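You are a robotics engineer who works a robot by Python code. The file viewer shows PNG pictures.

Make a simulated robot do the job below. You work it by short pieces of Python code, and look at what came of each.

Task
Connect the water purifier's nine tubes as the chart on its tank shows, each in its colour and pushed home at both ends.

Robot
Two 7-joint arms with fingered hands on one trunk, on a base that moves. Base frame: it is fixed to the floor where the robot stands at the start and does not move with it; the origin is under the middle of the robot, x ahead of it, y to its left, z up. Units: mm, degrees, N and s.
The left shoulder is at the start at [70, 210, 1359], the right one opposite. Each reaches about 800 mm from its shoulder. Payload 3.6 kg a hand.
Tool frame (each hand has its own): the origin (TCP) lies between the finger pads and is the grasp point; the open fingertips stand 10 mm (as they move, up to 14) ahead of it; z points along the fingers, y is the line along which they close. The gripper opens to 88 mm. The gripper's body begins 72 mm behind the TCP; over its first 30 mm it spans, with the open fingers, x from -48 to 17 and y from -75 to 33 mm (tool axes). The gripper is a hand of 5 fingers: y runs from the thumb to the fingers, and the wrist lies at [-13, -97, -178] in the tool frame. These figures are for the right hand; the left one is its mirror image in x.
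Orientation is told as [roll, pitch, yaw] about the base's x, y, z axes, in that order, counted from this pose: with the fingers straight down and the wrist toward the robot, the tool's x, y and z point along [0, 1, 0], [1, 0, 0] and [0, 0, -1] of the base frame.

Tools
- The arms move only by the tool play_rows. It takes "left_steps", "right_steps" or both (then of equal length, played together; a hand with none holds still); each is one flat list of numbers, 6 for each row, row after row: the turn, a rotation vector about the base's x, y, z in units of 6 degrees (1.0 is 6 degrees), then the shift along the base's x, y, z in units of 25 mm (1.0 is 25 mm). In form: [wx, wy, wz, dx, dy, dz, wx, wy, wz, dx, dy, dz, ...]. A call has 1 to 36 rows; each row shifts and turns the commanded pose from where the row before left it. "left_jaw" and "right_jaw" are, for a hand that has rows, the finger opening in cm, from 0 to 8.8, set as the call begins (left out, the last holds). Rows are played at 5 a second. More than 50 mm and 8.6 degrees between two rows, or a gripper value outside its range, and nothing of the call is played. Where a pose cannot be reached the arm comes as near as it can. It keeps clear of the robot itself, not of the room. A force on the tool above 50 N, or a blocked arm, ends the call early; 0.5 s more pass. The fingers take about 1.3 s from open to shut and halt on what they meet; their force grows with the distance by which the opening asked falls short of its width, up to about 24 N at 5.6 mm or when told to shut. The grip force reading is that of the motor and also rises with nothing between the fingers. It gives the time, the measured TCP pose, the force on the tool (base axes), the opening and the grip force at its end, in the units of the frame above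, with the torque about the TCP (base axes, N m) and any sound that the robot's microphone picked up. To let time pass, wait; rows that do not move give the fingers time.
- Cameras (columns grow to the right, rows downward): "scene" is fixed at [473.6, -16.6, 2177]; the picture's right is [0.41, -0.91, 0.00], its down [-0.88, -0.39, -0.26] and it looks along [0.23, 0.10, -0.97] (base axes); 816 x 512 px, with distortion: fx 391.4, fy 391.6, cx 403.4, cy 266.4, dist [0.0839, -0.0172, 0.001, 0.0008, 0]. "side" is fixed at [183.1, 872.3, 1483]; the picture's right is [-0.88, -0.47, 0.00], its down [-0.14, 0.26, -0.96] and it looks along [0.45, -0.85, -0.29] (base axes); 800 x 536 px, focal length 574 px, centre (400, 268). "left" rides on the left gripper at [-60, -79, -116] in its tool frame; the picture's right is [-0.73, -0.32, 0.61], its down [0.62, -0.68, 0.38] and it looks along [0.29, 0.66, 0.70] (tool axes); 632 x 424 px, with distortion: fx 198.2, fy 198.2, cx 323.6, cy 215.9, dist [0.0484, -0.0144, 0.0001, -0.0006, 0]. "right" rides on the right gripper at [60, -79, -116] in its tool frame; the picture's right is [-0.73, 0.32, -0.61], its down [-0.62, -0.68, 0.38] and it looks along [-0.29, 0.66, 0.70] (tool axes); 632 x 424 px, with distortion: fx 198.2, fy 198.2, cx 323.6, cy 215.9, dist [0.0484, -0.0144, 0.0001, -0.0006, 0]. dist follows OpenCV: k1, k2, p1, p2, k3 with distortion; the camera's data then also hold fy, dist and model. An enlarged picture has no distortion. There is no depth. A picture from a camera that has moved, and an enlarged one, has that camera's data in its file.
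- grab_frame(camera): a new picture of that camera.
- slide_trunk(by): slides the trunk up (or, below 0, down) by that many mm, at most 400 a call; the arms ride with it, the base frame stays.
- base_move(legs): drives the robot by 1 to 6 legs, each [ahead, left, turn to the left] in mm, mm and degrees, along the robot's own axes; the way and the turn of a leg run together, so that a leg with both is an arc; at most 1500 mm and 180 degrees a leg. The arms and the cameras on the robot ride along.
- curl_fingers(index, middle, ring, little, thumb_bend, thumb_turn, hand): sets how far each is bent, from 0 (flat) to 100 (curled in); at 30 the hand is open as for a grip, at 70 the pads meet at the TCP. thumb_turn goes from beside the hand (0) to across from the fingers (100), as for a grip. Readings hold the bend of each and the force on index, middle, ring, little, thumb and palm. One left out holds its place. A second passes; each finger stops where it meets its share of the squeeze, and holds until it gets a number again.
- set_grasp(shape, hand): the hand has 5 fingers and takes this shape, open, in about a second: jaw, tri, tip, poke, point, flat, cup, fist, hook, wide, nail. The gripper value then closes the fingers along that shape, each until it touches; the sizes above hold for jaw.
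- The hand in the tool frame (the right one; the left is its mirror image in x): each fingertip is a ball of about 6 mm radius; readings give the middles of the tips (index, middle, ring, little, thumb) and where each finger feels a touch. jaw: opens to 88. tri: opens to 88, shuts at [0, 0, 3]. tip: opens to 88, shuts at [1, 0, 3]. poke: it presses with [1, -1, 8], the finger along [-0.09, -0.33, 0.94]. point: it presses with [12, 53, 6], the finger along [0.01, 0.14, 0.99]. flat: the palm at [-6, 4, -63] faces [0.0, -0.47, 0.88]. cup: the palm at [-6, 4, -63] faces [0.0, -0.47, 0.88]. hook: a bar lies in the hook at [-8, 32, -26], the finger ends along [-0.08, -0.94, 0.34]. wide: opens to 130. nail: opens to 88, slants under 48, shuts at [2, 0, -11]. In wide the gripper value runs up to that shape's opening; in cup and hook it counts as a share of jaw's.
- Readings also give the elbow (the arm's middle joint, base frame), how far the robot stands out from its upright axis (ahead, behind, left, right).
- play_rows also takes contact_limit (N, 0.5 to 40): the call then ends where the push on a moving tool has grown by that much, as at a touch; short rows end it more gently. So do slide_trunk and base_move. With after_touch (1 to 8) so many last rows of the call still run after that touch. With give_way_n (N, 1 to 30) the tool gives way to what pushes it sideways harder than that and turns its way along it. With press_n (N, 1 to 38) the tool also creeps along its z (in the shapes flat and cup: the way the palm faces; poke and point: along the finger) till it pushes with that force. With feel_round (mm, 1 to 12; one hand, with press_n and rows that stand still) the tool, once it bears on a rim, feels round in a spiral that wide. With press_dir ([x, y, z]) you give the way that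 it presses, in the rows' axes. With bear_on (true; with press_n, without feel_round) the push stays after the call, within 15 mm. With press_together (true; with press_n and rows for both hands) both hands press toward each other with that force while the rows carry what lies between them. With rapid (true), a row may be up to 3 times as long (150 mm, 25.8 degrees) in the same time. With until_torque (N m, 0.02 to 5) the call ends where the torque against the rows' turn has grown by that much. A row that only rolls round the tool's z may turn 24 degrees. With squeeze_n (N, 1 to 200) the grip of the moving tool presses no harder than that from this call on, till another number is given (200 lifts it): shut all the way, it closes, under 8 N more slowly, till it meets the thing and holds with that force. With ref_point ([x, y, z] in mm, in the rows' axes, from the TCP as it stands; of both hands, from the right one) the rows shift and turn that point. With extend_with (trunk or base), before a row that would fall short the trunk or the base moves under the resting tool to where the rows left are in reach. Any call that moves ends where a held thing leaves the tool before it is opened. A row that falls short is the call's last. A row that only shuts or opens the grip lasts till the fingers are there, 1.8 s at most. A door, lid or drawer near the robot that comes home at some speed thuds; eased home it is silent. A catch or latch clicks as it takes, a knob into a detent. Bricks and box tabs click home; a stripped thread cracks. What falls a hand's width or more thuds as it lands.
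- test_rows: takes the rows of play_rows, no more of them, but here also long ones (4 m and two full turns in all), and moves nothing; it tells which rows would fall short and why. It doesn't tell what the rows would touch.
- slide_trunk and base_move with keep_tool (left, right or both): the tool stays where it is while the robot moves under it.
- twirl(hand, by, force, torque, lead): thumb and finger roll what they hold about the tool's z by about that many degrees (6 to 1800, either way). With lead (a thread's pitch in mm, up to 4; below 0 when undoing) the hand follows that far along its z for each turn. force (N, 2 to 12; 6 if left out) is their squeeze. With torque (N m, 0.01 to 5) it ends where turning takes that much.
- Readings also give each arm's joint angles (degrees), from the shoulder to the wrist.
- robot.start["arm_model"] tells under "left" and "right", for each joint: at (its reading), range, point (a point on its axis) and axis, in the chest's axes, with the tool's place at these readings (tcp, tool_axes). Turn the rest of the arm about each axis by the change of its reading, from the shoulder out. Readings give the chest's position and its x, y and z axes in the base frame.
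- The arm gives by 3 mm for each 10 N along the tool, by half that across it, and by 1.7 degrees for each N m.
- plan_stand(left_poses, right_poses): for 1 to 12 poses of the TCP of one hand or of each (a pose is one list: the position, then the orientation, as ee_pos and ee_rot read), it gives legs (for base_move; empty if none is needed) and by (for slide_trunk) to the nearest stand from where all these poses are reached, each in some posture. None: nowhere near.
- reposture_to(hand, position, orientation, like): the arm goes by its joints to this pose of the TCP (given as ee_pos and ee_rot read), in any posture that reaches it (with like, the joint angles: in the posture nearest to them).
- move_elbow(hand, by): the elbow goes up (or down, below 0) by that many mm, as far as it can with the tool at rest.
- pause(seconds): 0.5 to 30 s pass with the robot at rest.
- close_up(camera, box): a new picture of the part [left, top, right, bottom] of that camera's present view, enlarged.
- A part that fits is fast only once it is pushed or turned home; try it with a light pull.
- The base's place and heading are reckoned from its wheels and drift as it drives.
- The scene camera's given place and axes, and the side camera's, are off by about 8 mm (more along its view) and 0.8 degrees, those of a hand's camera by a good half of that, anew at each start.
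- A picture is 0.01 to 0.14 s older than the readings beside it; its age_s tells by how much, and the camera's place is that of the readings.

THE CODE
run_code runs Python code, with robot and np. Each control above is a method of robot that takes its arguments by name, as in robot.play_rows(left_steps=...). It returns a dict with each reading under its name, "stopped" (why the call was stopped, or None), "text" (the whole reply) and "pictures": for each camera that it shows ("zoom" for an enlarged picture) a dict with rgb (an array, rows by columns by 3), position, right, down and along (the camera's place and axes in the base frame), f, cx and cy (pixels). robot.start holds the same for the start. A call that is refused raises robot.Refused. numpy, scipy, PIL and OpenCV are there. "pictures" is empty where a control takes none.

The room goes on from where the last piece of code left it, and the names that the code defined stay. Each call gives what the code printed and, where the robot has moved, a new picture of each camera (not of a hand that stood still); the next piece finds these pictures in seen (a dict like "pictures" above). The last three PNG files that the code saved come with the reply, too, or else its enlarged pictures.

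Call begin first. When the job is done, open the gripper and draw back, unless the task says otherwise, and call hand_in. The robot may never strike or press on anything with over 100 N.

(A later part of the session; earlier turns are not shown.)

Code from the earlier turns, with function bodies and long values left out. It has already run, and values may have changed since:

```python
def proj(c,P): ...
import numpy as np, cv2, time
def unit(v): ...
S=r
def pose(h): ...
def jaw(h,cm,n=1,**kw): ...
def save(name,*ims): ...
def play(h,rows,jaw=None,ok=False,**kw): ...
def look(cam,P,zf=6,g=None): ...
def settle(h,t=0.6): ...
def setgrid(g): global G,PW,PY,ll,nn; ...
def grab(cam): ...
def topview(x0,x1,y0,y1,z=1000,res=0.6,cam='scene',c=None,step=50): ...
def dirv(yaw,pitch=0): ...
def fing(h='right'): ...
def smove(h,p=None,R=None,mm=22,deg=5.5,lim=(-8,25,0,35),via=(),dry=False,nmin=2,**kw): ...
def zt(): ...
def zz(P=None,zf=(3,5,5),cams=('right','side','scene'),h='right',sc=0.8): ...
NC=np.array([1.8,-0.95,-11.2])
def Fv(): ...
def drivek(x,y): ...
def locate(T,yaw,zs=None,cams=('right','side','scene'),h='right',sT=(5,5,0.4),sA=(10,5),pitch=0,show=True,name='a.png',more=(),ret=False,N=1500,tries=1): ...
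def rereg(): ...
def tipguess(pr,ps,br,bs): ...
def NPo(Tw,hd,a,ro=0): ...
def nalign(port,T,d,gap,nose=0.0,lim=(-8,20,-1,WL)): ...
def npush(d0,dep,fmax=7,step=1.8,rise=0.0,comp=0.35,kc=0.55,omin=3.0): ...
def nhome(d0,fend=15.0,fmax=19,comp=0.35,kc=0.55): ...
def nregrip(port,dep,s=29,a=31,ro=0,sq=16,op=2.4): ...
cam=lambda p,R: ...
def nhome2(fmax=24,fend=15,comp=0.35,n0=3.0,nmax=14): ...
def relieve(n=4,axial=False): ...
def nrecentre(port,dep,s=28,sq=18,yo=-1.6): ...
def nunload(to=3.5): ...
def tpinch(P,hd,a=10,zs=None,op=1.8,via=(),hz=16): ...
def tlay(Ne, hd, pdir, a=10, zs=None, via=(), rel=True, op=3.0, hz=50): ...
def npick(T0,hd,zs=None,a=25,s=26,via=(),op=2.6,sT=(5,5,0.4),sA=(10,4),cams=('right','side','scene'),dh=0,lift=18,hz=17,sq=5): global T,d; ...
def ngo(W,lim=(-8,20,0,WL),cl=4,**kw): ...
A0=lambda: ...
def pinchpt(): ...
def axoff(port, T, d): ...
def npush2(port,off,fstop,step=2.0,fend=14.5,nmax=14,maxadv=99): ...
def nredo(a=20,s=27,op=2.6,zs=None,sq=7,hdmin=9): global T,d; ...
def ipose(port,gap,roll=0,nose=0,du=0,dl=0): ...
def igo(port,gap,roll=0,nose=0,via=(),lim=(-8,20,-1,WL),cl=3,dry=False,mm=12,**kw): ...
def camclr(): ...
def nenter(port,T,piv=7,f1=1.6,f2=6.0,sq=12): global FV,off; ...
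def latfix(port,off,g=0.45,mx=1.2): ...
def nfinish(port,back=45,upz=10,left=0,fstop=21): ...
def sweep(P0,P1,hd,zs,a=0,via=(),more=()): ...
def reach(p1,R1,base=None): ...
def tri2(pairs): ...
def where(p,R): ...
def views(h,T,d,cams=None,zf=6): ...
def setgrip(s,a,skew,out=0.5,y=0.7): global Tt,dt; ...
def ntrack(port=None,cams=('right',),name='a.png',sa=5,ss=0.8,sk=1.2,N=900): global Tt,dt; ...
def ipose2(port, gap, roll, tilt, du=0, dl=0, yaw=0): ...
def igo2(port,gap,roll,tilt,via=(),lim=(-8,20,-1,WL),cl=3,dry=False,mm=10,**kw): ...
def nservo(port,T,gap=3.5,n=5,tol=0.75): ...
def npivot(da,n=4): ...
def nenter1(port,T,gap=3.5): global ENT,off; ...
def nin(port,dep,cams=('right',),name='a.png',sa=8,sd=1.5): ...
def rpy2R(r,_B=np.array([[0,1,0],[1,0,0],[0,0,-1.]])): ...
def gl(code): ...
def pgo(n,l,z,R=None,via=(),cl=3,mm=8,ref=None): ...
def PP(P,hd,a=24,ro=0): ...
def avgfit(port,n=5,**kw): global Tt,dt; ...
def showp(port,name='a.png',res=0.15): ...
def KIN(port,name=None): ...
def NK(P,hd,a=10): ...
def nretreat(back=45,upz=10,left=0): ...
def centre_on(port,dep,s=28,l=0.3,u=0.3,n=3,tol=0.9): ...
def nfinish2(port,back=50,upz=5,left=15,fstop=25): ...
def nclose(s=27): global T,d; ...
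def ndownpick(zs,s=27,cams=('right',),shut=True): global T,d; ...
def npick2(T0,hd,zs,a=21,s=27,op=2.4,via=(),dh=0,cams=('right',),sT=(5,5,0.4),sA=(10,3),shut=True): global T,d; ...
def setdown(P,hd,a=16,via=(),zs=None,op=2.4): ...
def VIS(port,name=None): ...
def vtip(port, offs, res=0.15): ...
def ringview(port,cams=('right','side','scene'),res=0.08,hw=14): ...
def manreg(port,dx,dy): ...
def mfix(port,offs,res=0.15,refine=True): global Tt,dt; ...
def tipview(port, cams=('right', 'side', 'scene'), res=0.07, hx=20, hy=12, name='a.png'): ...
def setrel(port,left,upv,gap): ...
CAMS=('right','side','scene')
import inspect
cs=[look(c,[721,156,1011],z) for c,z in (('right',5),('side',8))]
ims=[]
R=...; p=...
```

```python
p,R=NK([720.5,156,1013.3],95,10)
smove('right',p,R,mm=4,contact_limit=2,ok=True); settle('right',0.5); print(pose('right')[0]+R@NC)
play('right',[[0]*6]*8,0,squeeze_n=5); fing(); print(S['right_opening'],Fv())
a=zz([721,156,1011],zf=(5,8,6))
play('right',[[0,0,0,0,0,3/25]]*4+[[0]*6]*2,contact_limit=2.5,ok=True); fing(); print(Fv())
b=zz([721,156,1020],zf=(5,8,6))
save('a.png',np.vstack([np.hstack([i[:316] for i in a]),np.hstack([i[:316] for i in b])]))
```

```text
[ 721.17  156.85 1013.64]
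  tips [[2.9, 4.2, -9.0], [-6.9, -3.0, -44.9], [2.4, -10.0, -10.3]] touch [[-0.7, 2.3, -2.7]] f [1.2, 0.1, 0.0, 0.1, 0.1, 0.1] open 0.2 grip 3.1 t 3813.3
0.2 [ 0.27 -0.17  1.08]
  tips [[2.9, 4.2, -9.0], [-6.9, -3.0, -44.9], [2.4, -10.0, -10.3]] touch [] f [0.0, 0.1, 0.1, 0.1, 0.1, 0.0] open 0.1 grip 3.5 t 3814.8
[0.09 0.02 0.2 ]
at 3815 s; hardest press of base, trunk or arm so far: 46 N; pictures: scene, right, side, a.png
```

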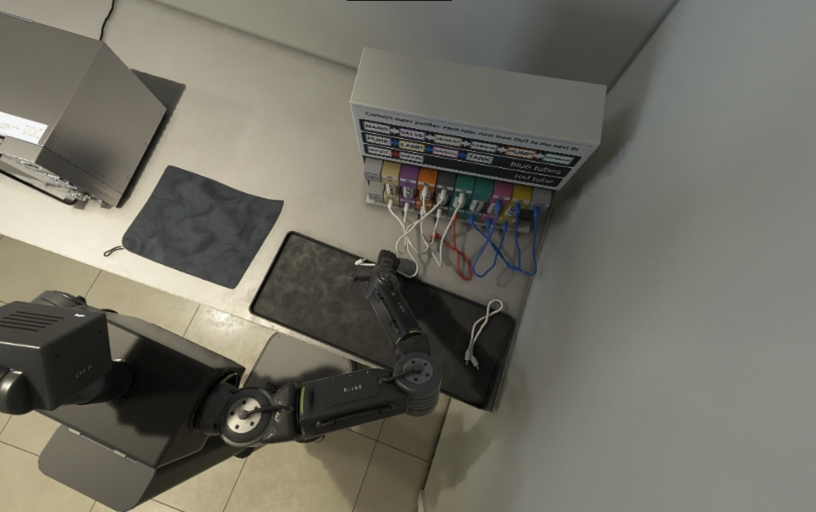

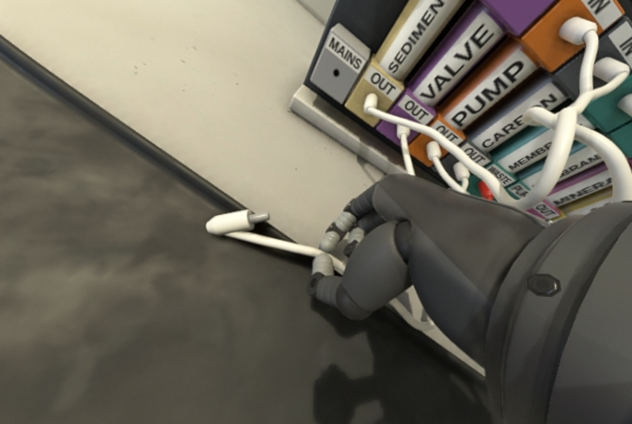

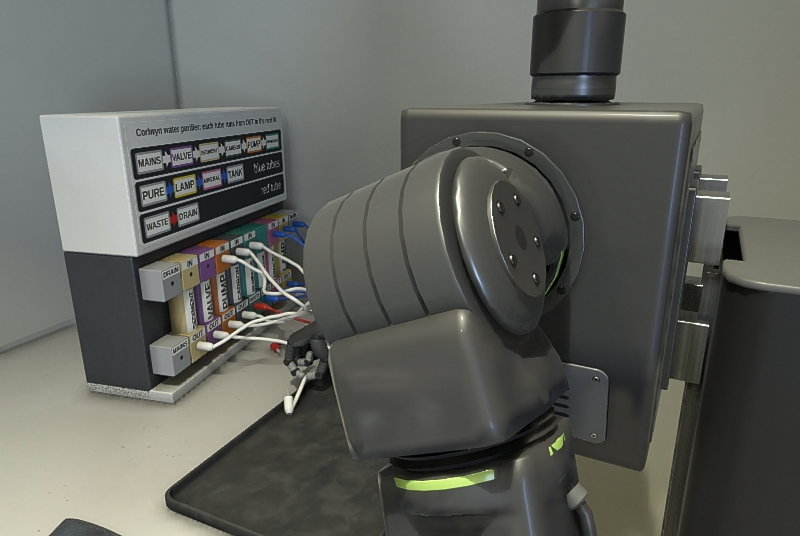

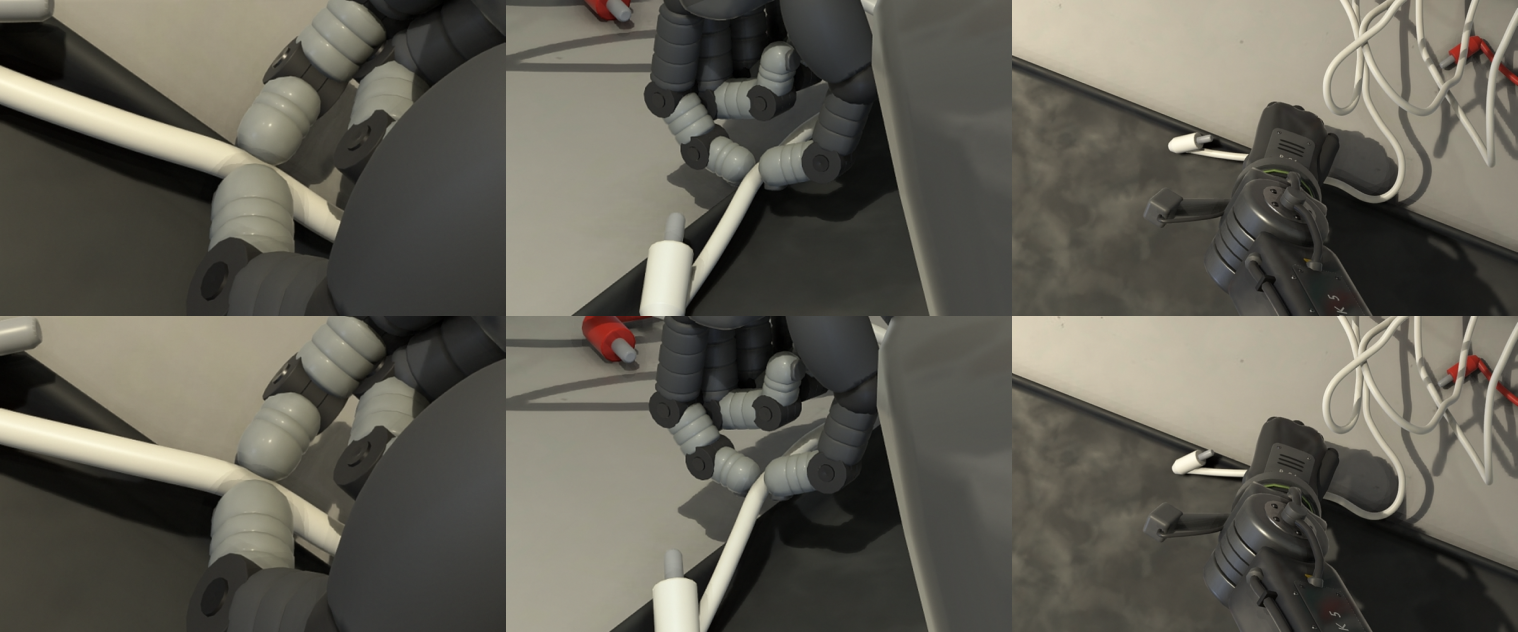

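```python
p,R=NK([724,156,1082],95,10)
smove('right',p,R,mm=7,contact_limit=2.5,ok=True); settle('right',0.5); fing()
save('a.png',*zz([715,200,1040],zf=(2.5,6,6)))
```

```text
tips [[2.9, 4.2, -9.0], [-6.6, -2.7, -47.8], [2.4, -10.0, -10.3]] touch [] f [0.1, 0.0, 0.0, 0.0, 0.1, 0.1] open 0.3 grip 4.8 t 3818.3
at 3819 s; hardest press of base, trunk or arm so far: 46 N; pictures: scene, right, side, a.png
```

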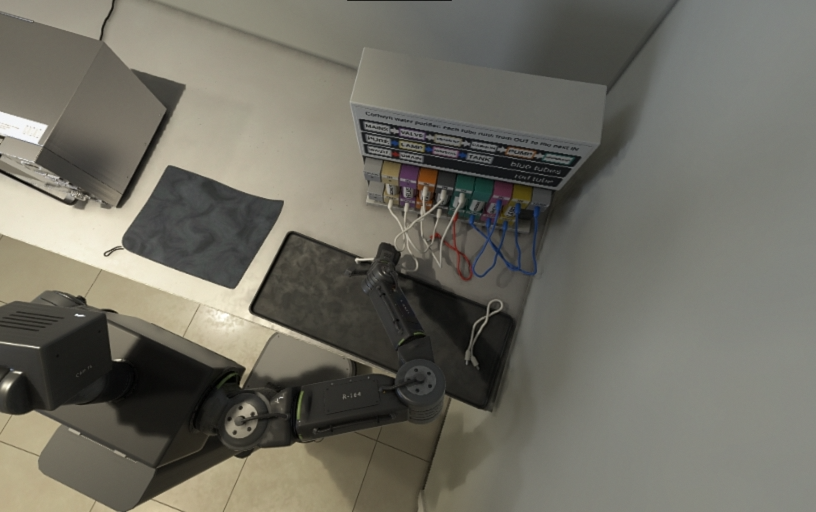

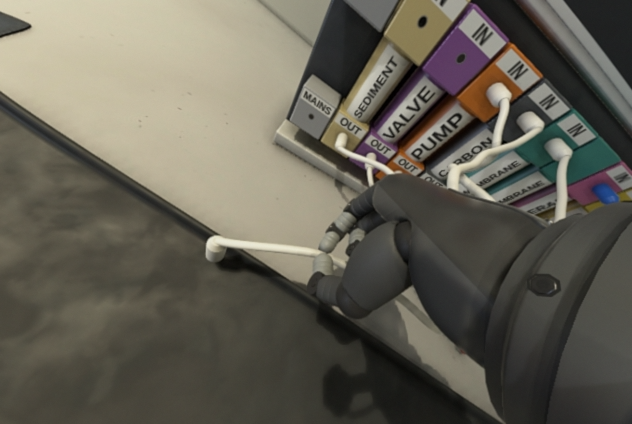

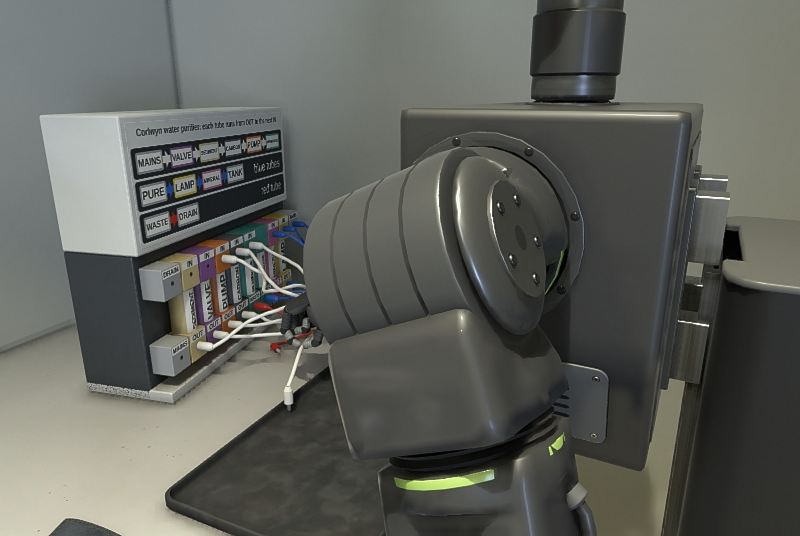

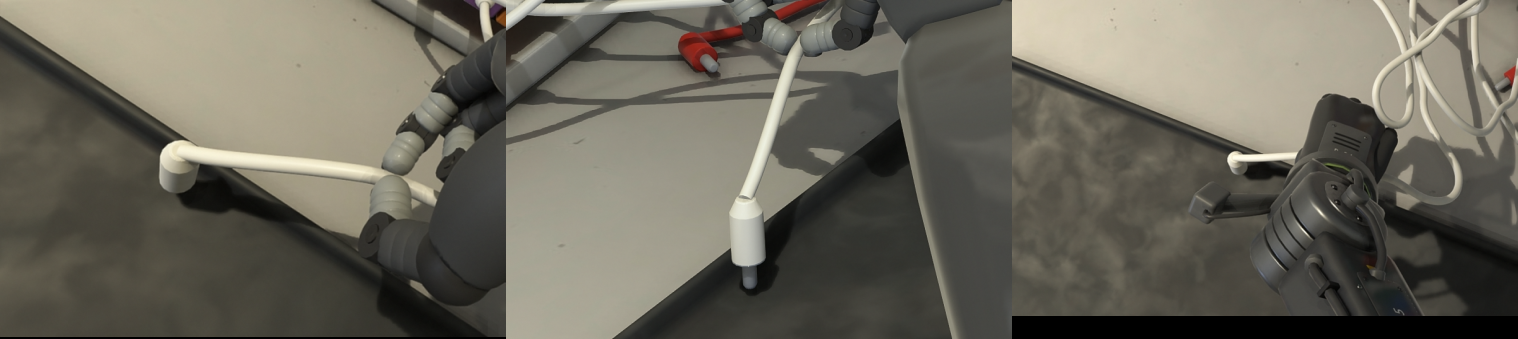

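```python
K=[NK([724,160,1106],95,10),NK([735,195,1106],78,10),NK([770,222,1106],55,10),NK([770,222,1088],55,10)]
print(reach(*K[-1]))
smove('right',*K[-1],via=K[:-1],mm=9,deg=3.5,contact_limit=2.5,ok=True); settle('right',0.8); fing()
save('a.png',*zz([800,270,1030],zf=(2.5,6,6)))
```

```text
mg 17 q [97, 34, -128, 105, 44, -64, 129] E [549, 30, 1413]
  tips [[2.9, 4.2, -9.0], [-6.6, -2.7, -47.8], [2.4, -10.0, -10.3]] touch [] f [0.0, 0.0, 0.0, 0.0, 0.1, 0.0] open 0.3 grip 4.5 t 3826.0
at 3826 s; hardest press of base, trunk or arm so far: 46 N; pictures: scene, right, side, a.png
```

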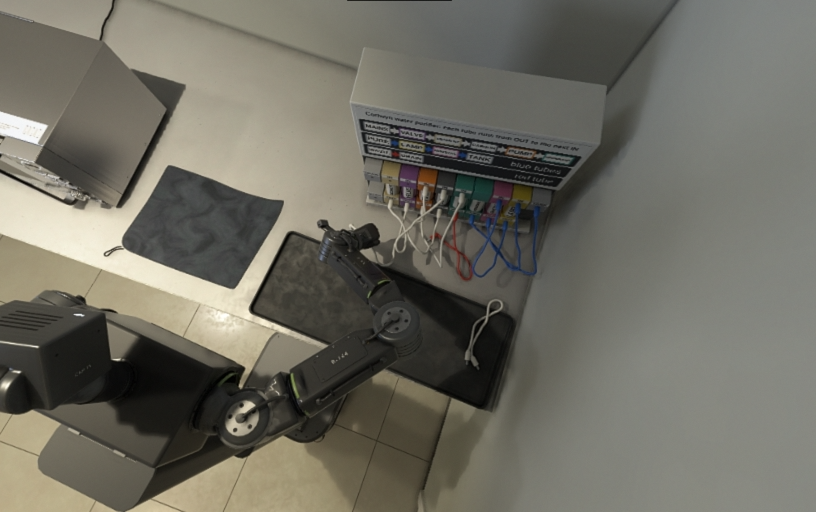

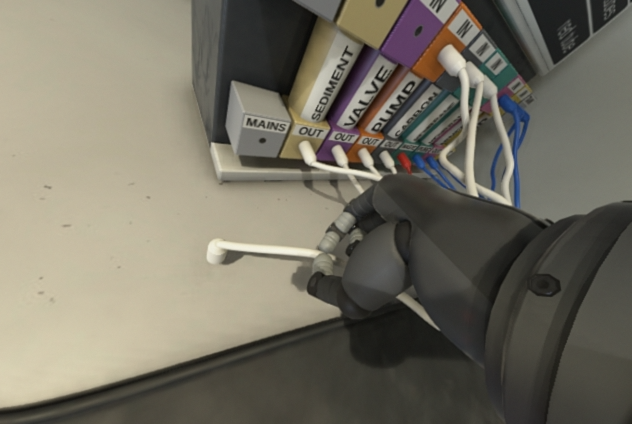

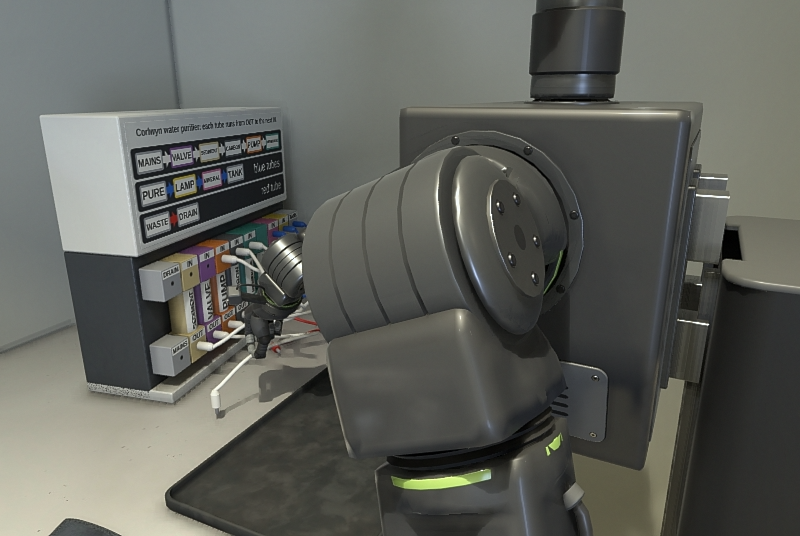

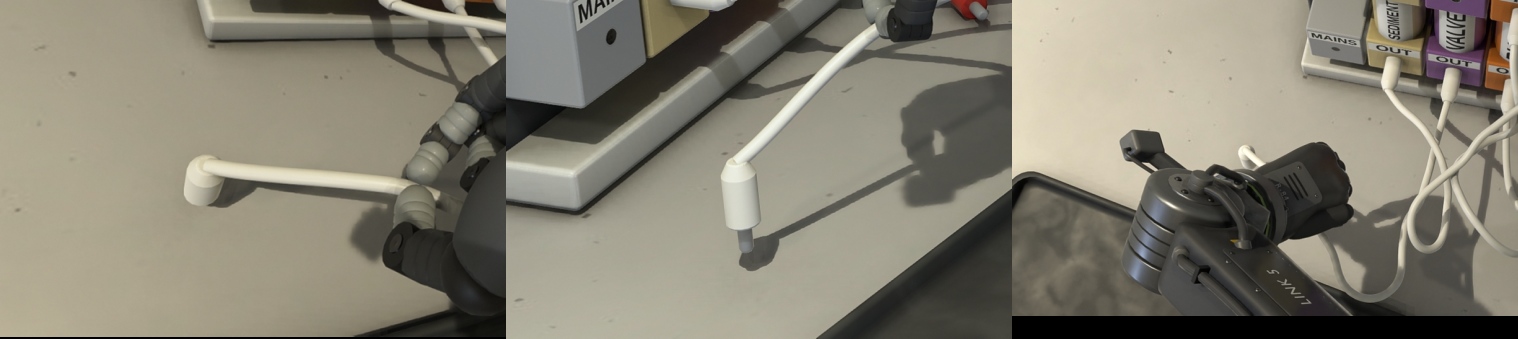

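```python
u=dirv(62); P0=np.array([779,216,0.])
K=[NK(P0+[0,0,1088],55,10)]+[NK(P0-u*b+[0,0,z],55,10) for b,z in ((1,1076),(10,1066),(26,1050),(40,1032),(46,1019))]
smove('right',*K[-1],via=K[:-1],mm=7,deg=3.5,contact_limit=2.5,ok=True); settle('right',0.8); fing()
save('a.png',*zz([790,240,1005],zf=(2.5,6,6)))
```

```text
tips [[2.9, 4.2, -9.0], [-6.6, -2.7, -47.8], [2.4, -10.0, -10.3]] touch [] f [0.0, 0.0, 0.0, 0.1, 0.0, 0.1] open 0.3 grip 4.6 t 3831.1
at 3831 s; hardest press of base, trunk or arm so far: 46 N; pictures: scene, right, side, a.png
```

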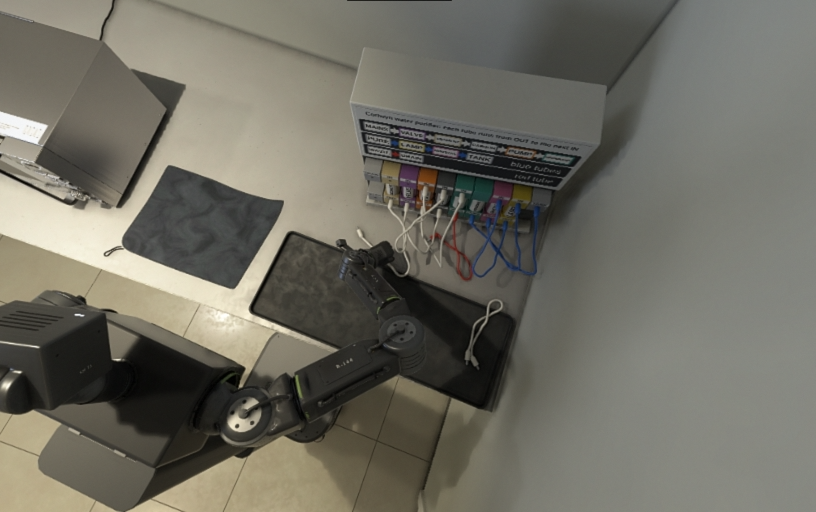

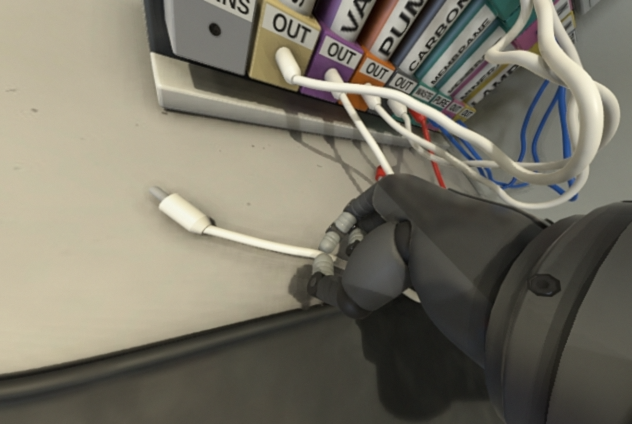

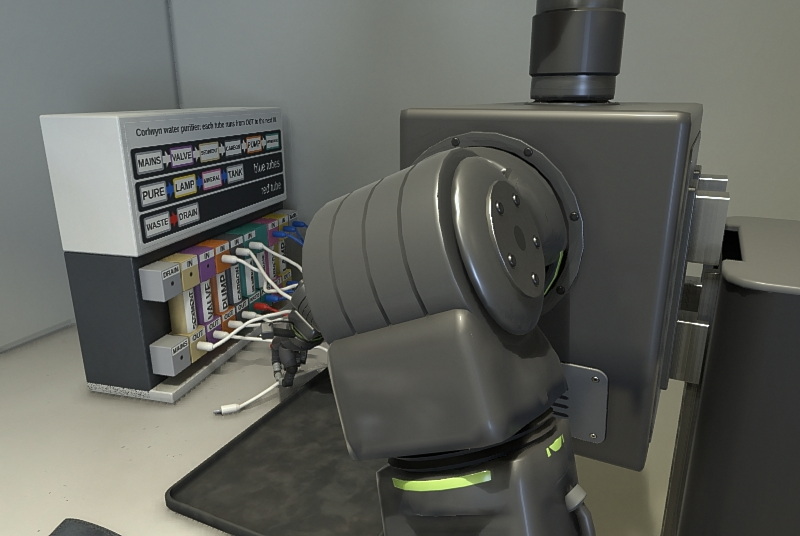

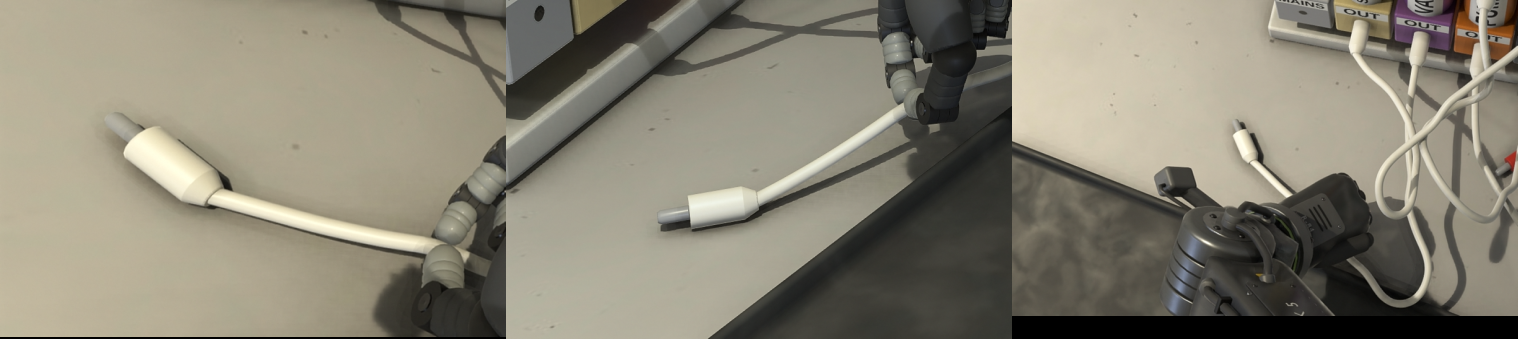

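```python
p,R=pose('right'); play('right',[[0,0,0,0,0,-2/25]]*7,contact_limit=1.8,ok=True); print(pose('right')[0]+R@NC)
jaw('right',0.9,3); jaw('right',2.0,3); p,R=pose('right'); smove('right',p+[-3,8,45],mm=10,contact_limit=3,ok=True); settle('right',0.5)
T,d=locate([812,281,zt()+7],52,zt(),cams=CAMS,sT=(8,8,0.4),sA=(15,3),N=4000)
print(T,np.degrees(np.arctan2(d[1],d[0])))
```

```text
[ 756.42  176.1  1004.04]
  off target by 3.1 mm 0.2 deg [-2.8  0.  -1.4]
fit T [811.61 278.31 995.9 ] d [0.65 0.76 0.  ] yaw 49.8 pitch 0.0 ['right 0/0/73', 'side 0/0/77', 'scene 0/0/73']
[811.61 278.31 995.9 ] 49.8070159223243
at 3839 s; hardest press of base, trunk or arm so far: 46 N; pictures: scene, right, side, a.png
```

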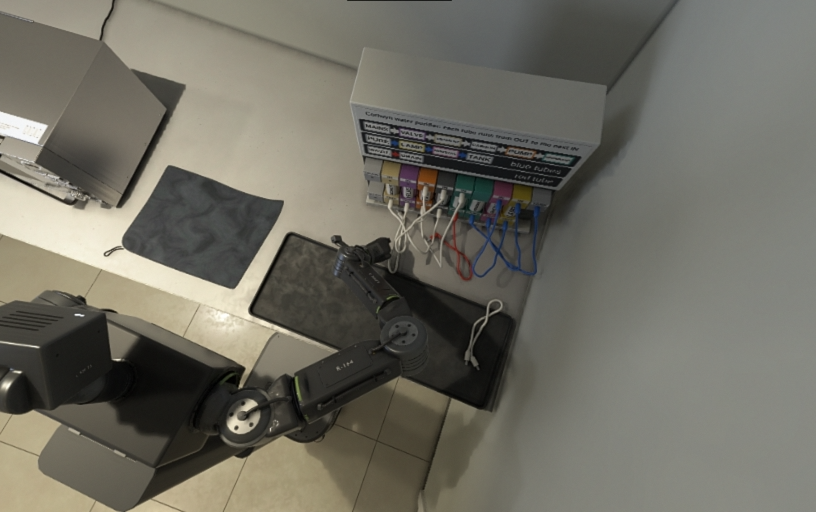

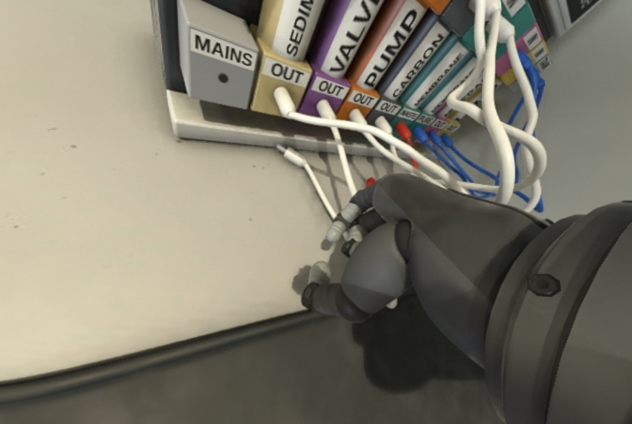

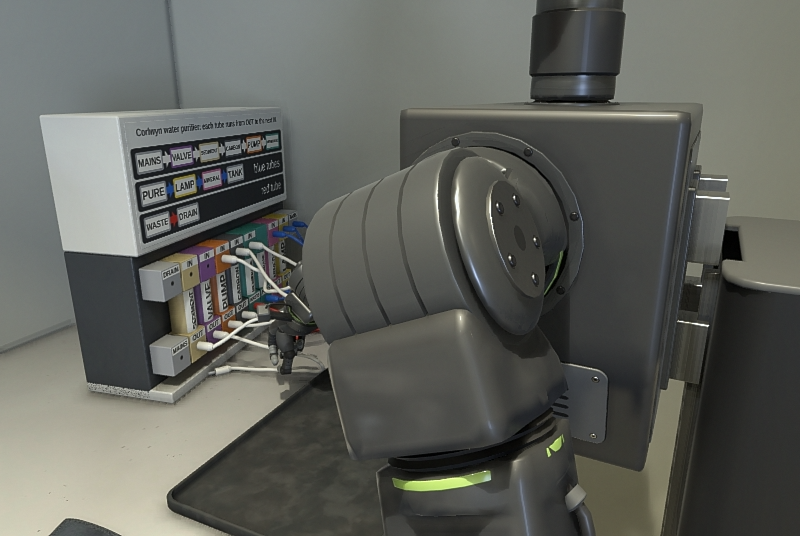

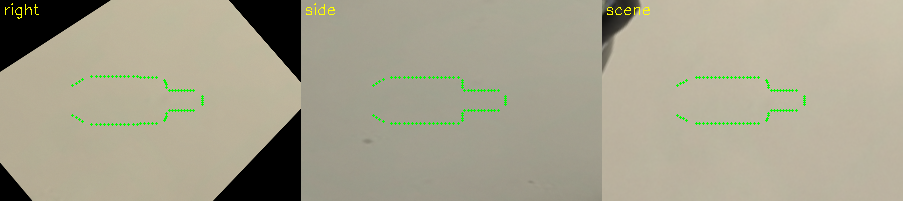

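```python
p,R=NK([700,230,1120],65,10); smove('right',p,R,via=[(pose('right')[0]+[-25,20,25],pose('right')[1])],contact_limit=3,ok=True); settle('right',0.5)
save('a.png',topview(680,960,0,330,z=996,res=0.45))
save('b.png',*zz([850,190,1000],zf=(3,6,6),sc=1)[:2])
```

```text
at 3844 s; hardest press of base, trunk or arm so far: 46 N; pictures: scene, right, side, a.png, b.png
```

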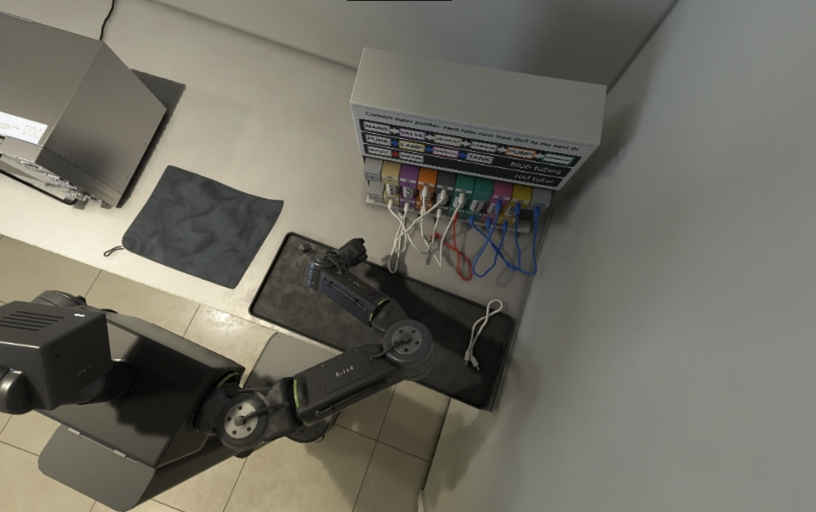

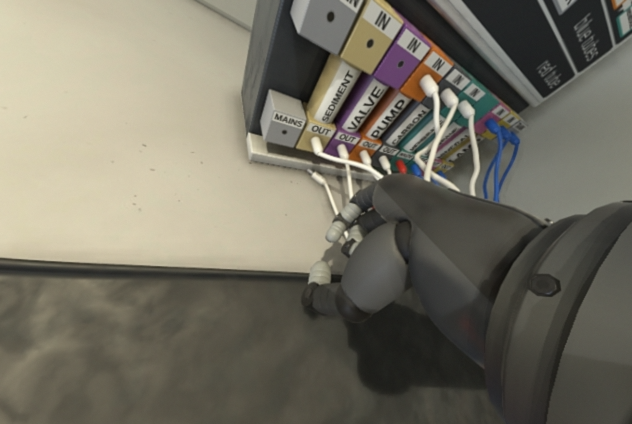

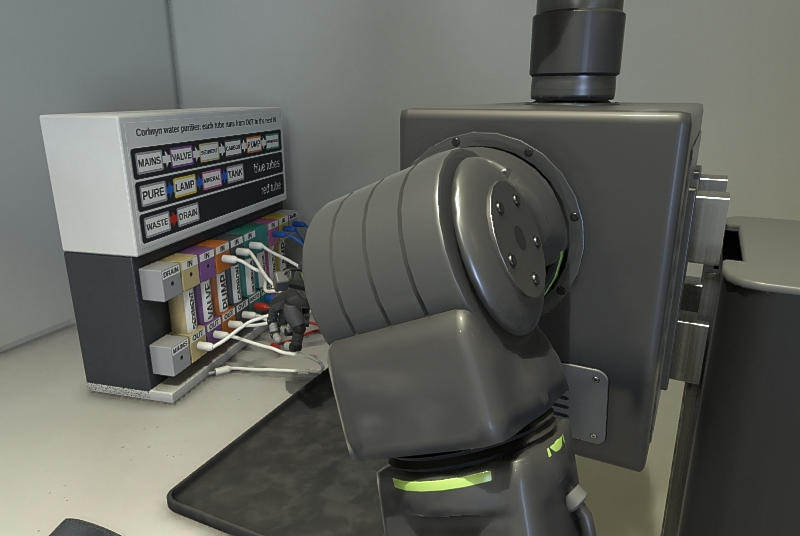

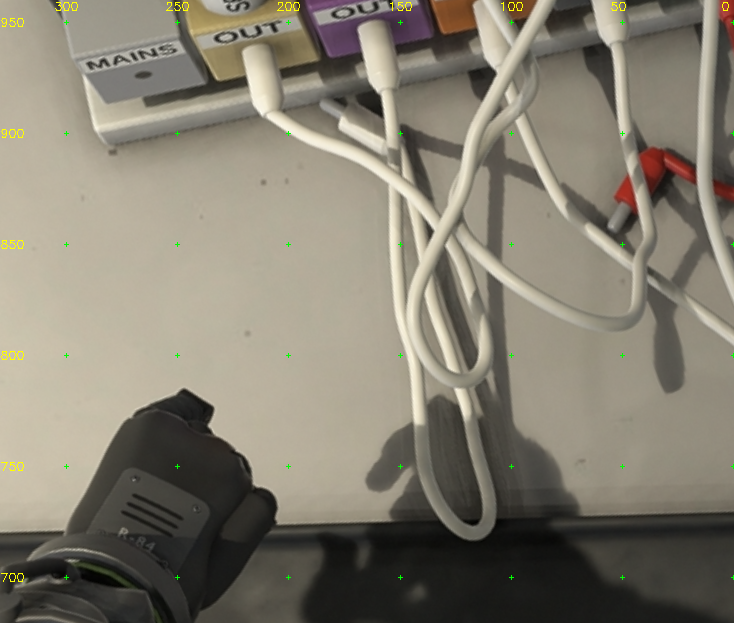

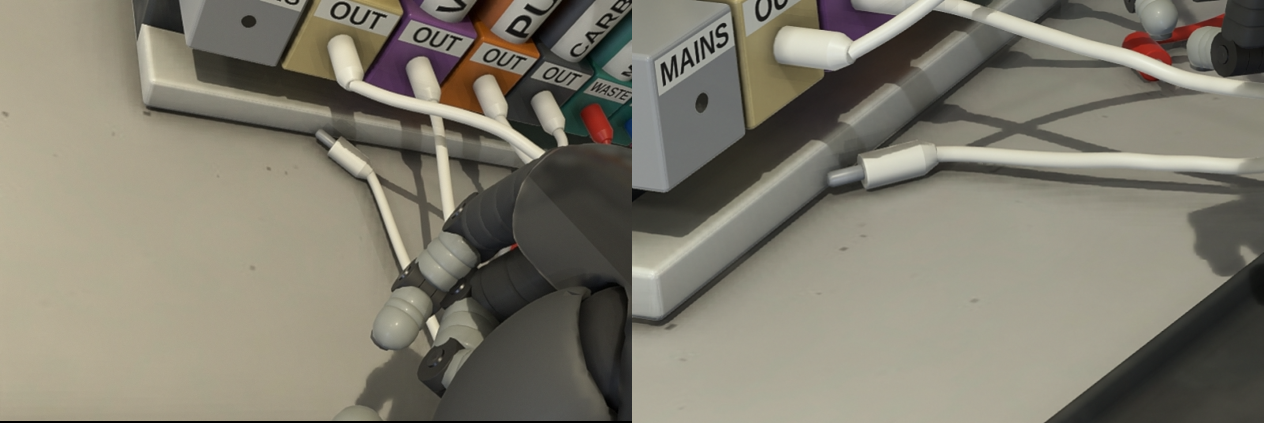

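```python
p,R=NK([660,130,1110],75,10); print(reach(p,R)); smove('right',p,R,contact_limit=3,ok=True); settle('right',0.5)
c1=look('right',[770,130,1010],2.6); c2=look('side',[770,130,1015],6); c3=look('scene',[780,130,1010],6)
save('a.png',c1,c2); save('b.png',c3)
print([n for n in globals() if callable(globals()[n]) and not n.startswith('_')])
```

```text
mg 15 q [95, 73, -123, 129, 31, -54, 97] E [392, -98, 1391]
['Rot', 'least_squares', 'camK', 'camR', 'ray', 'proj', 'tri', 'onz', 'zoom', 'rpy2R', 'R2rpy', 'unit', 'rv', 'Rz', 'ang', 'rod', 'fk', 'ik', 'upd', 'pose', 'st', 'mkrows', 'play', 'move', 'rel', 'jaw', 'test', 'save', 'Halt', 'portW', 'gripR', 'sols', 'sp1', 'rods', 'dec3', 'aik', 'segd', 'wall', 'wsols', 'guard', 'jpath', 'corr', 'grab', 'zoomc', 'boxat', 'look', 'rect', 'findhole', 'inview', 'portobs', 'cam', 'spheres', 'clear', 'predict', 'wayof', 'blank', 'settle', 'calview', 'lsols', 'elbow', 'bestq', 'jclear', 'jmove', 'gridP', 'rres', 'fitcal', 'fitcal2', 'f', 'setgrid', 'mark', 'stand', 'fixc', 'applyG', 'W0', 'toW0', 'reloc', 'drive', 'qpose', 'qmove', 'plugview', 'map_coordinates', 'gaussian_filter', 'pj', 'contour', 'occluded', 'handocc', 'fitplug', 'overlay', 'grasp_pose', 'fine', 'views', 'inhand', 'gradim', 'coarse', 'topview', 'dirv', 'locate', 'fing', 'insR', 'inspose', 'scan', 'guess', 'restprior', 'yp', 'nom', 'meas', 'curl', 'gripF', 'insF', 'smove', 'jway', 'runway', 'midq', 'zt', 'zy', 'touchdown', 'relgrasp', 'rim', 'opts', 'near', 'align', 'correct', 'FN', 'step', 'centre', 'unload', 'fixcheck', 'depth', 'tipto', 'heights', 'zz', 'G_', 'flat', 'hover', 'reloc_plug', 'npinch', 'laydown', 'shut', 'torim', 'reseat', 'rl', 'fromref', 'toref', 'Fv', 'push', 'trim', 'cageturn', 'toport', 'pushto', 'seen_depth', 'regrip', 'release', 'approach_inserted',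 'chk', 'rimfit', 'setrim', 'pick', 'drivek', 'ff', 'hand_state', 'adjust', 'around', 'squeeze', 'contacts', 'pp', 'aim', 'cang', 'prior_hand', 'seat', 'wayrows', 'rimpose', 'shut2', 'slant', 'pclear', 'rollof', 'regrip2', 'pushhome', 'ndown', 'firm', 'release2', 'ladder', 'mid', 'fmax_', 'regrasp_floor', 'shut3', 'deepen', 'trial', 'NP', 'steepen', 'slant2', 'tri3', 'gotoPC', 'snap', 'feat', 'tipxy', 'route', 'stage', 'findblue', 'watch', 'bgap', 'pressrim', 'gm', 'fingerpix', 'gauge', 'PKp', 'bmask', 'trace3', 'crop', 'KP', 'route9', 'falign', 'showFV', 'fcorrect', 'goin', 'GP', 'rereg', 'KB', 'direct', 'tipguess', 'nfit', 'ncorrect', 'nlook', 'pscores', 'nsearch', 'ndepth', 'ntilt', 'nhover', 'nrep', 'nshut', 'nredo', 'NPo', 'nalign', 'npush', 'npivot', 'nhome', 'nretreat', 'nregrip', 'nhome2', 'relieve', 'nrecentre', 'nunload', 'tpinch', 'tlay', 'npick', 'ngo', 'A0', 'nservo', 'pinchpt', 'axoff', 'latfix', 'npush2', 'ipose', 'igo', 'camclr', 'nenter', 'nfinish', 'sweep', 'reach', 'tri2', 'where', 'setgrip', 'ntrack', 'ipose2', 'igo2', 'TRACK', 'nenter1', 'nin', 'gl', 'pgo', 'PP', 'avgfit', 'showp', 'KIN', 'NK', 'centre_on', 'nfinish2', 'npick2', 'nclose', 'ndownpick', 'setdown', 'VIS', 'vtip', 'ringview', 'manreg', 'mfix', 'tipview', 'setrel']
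at 3850 s; hardest press of base, trunk or arm so far: 46 N; pictures: scene, right, side, a.png, b.png
```

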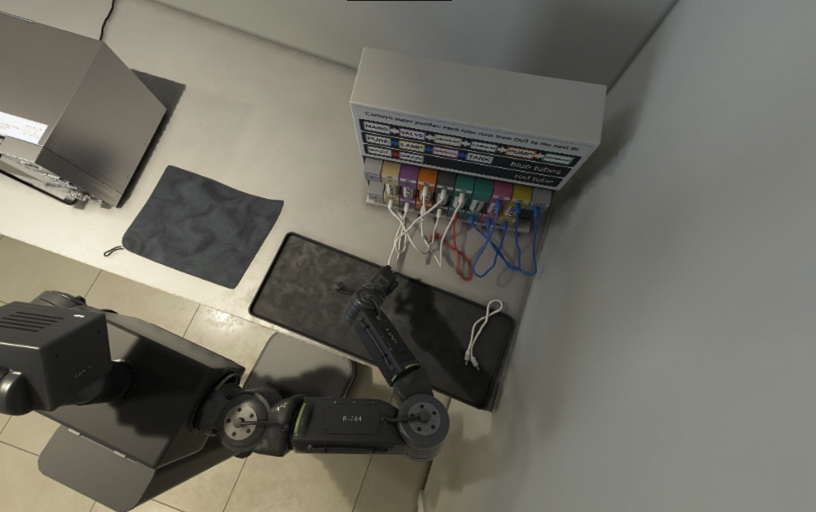

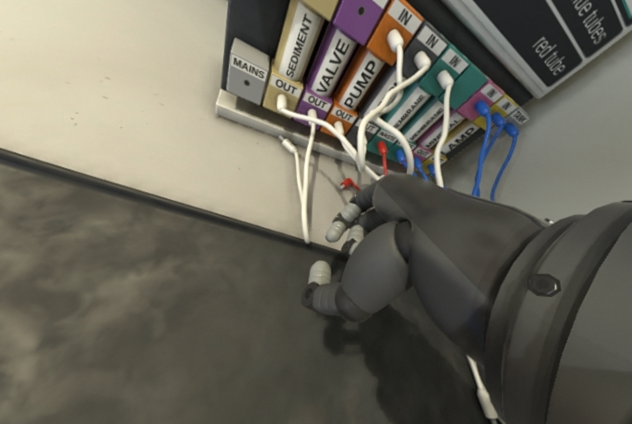

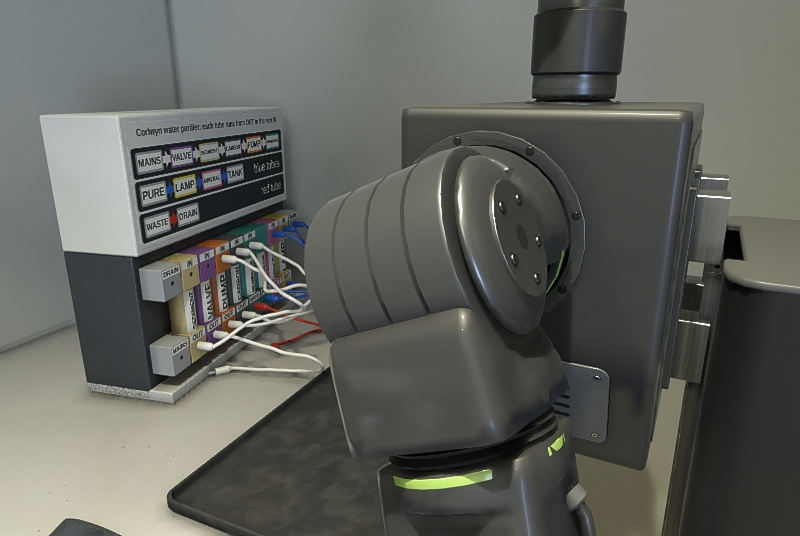

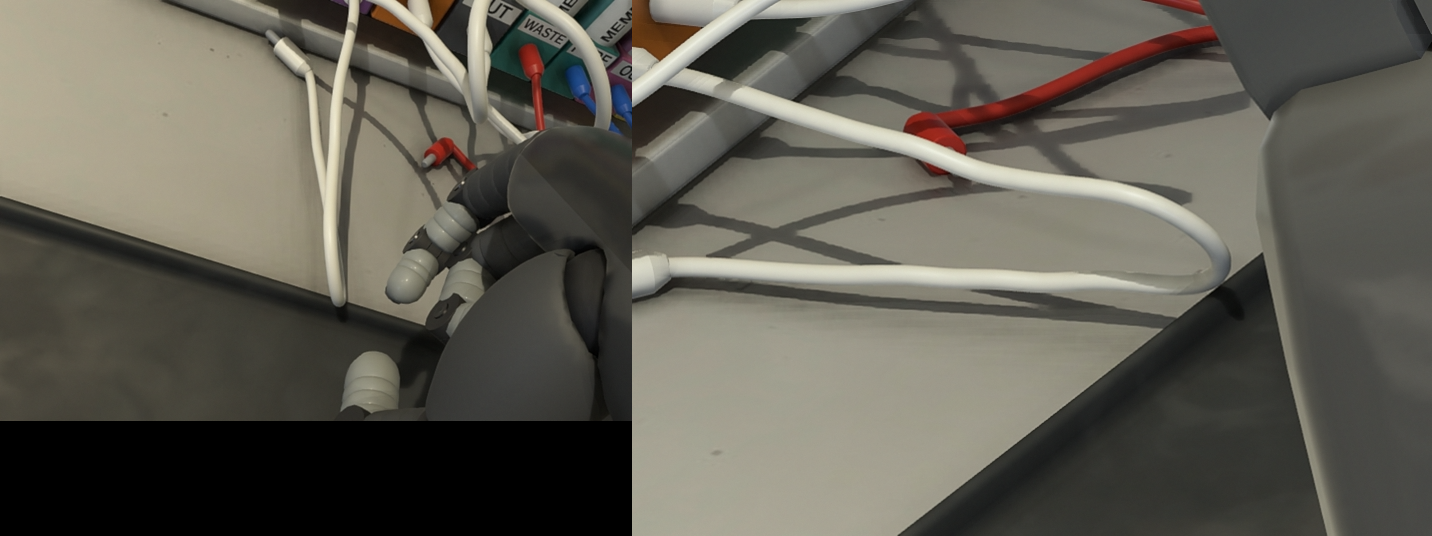

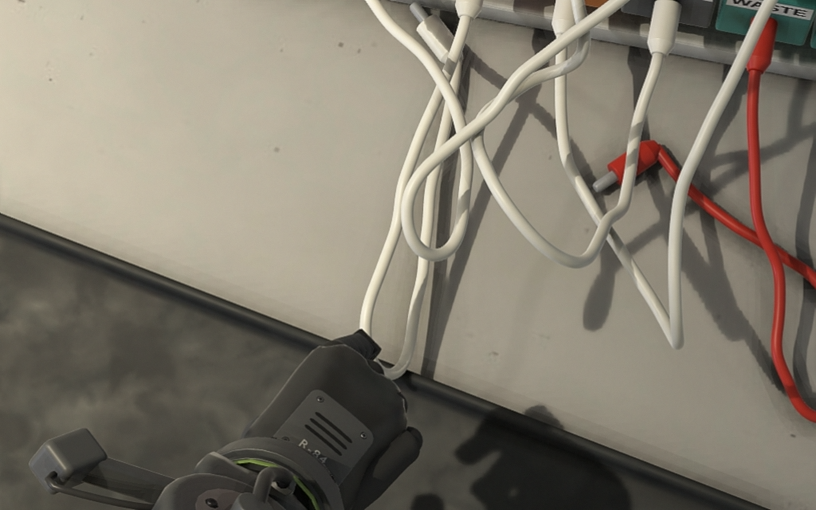

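```python
def curve3(ca,uvs,cb,poly):
    # points picked in view ca, matched on the polyline in view cb
    poly=np.array(poly,float); t=np.linspace(0,len(poly)-1,400); PL=np.c_[np.interp(t,np.arange(len(poly)),poly[:,0]),np.interp(t,np.arange(len(poly)),poly[:,1])]
    out=[]
    for uv in uvs:
        r_=ca['along']+ca['right']*(uv[0]-ca['cx'])/ca['f']+ca['down']*(uv[1]-ca['cy'])/ca['f']; r_=unit(r_)
        s_=np.arange(100,1500,0.5); X=ca['position']+s_[:,None]*r_; X=X[(X[:,2]>980)&(X[:,2]<1300)]
        q=proj(cb,X); D=np.linalg.norm(q[:,None]-PL[None],axis=2).min(1); i=D.argmin(); out.append(X[i]); print(uv,X[i],'%.1f'%D[i])
    return np.array(out)
up_=curve3(c2,[(100,92),(200,122),(300,156),(400,181),(480,191),(540,211),(575,235),(590,265)],c1,[(355,0),(345,60),(338,120),(332,180),(331,230),(335,275),(341,303)])
lo_=curve3(c2,[(50,266),(150,272),(300,276),(400,279),(500,283),(550,287)],c1,[(308,75),(313,120),(321,170),(329,215),(336,270),(342,303)])
```

```text
(100, 92) [ 867.73  142.75 1056.29] 0.2
(200, 122) [ 832.16  140.2  1052.75] 0.4
(300, 156) [ 798.75  136.24 1047.12] 0.1
(400, 181) [ 765.29  132.94 1044.84] 0.3
(480, 191) [ 739.08  130.04 1046.07] 0.4
(540, 211) [ 723.09  123.58 1040.44] 0.1
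(575, 235) [ 716.25  116.6  1031.28] 0.2
(590, 265) [ 716.99  108.78 1017.99] 0.3
(50, 266) [887.93 149.27 997.15] 0.2
(150, 272) [855.68 141.13 998.79] 0.1
(300, 276) [ 808.41  128.66 1002.58] 0.3
(400, 279) [ 778.32  119.42 1004.27] 0.1
(500, 283) [ 747.44  111.76 1006.54] 0.3
(550, 287) [ 732.76  107.21 1006.53] 0.2
at 3850 s; hardest press of base, trunk or arm so far: 46 N; pictures: none, as the robot has not moved
```

```python
for b in ([219,401,0,1394],[219,470,0,1394],[219,500,0,1370]):
    print(b,reach(*NK([748,131,1048],8,22),b),'|',reach(*NK([785,205,1040],70,22),b),'|',reach(*NK([780,215,1040],20,22),b))
```

```text
[219, 401, 0, 1394] mg 0 q [91, 39, -129, 103, 46, -81, 171] E [544, 17, 1378] | mg 38 q [75, 50, -108, 99, 26, -43, 112] E [498, -27, 1328] | mg 5 q [90, 26, -130, 95, 47, -75, 167] E [576, 77, 1376]
[219, 470, 0, 1394] mg 6 q [93, 48, -133, 102, 42, -74, 166] E [513, 47, 1387] | mg 45 q [69, 59, -101, 97, 32, -36, 100] E [460, 12, 1325] | mg 9 q [90, 37, -129, 98, 41, -72, 162] E [548, 92, 1374]
[219, 500, 0, 1370] mg 9 q [100, 51, -138, 104, 44, -71, 163] E [497, 62, 1386] | mg 46 q [69, 64, -95, 98, 40, -35, 89] E [440, 28, 1308] | mg 12 q [95, 42, -132, 101, 42, -69, 159] E [534, 101, 1373]
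at 3850 s; hardest press of base, trunk or arm so far: 46 N; pictures: none, as the robot has not moved
```

```python
G0=G.copy()
drivek(221,500); rereg(); print(G-G0)
dG=(G-G0)[:3]
p,R=NK(np.array([735,131,1085])+dG,20,22); print(reach(p,R))
smove('right',p,R,via=[NK(np.array([690,131,1110])+dG,35,18)],mm=12,contact_limit=2.5,ok=True); settle('right',0.5)
save('a.png',*zz(np.array([748,131,1055])+dG,zf=(3,6,6)))
```

```text
base [219.1, 501.5, -1.3]
right t 3852.6 p [659.0, 128.5, 1100.1] rot [9.9, -0.2, -14.8] F [0.3, -0.2, 0.5] M [-0.01, 0.02, 0.02] open 20.9 grip 0.0 
   q [93.2, 88.4, -118.5, 121.3, 42.2, -41.3, 73.1] elbow [315.9, -18.3, 1384.9]
reloc [('T2', 0.95), ('B0', 0.99)] change [-0.61 -0.53  0.88  0.18] rms 0.01
reloc [('B0', 0.99)] change [-0.   -0.01 -0.01  0.  ] rms 0.00
[-0.61 -0.54  0.88  0.18  0.    0.  ]
mg 13 q [98, 60, -131, 110, 34, -68, 150] E [455, 29, 1401]
at 3857 s; hardest press of base, trunk or arm so far: 46 N; pictures: scene, right, left, side, a.png
```

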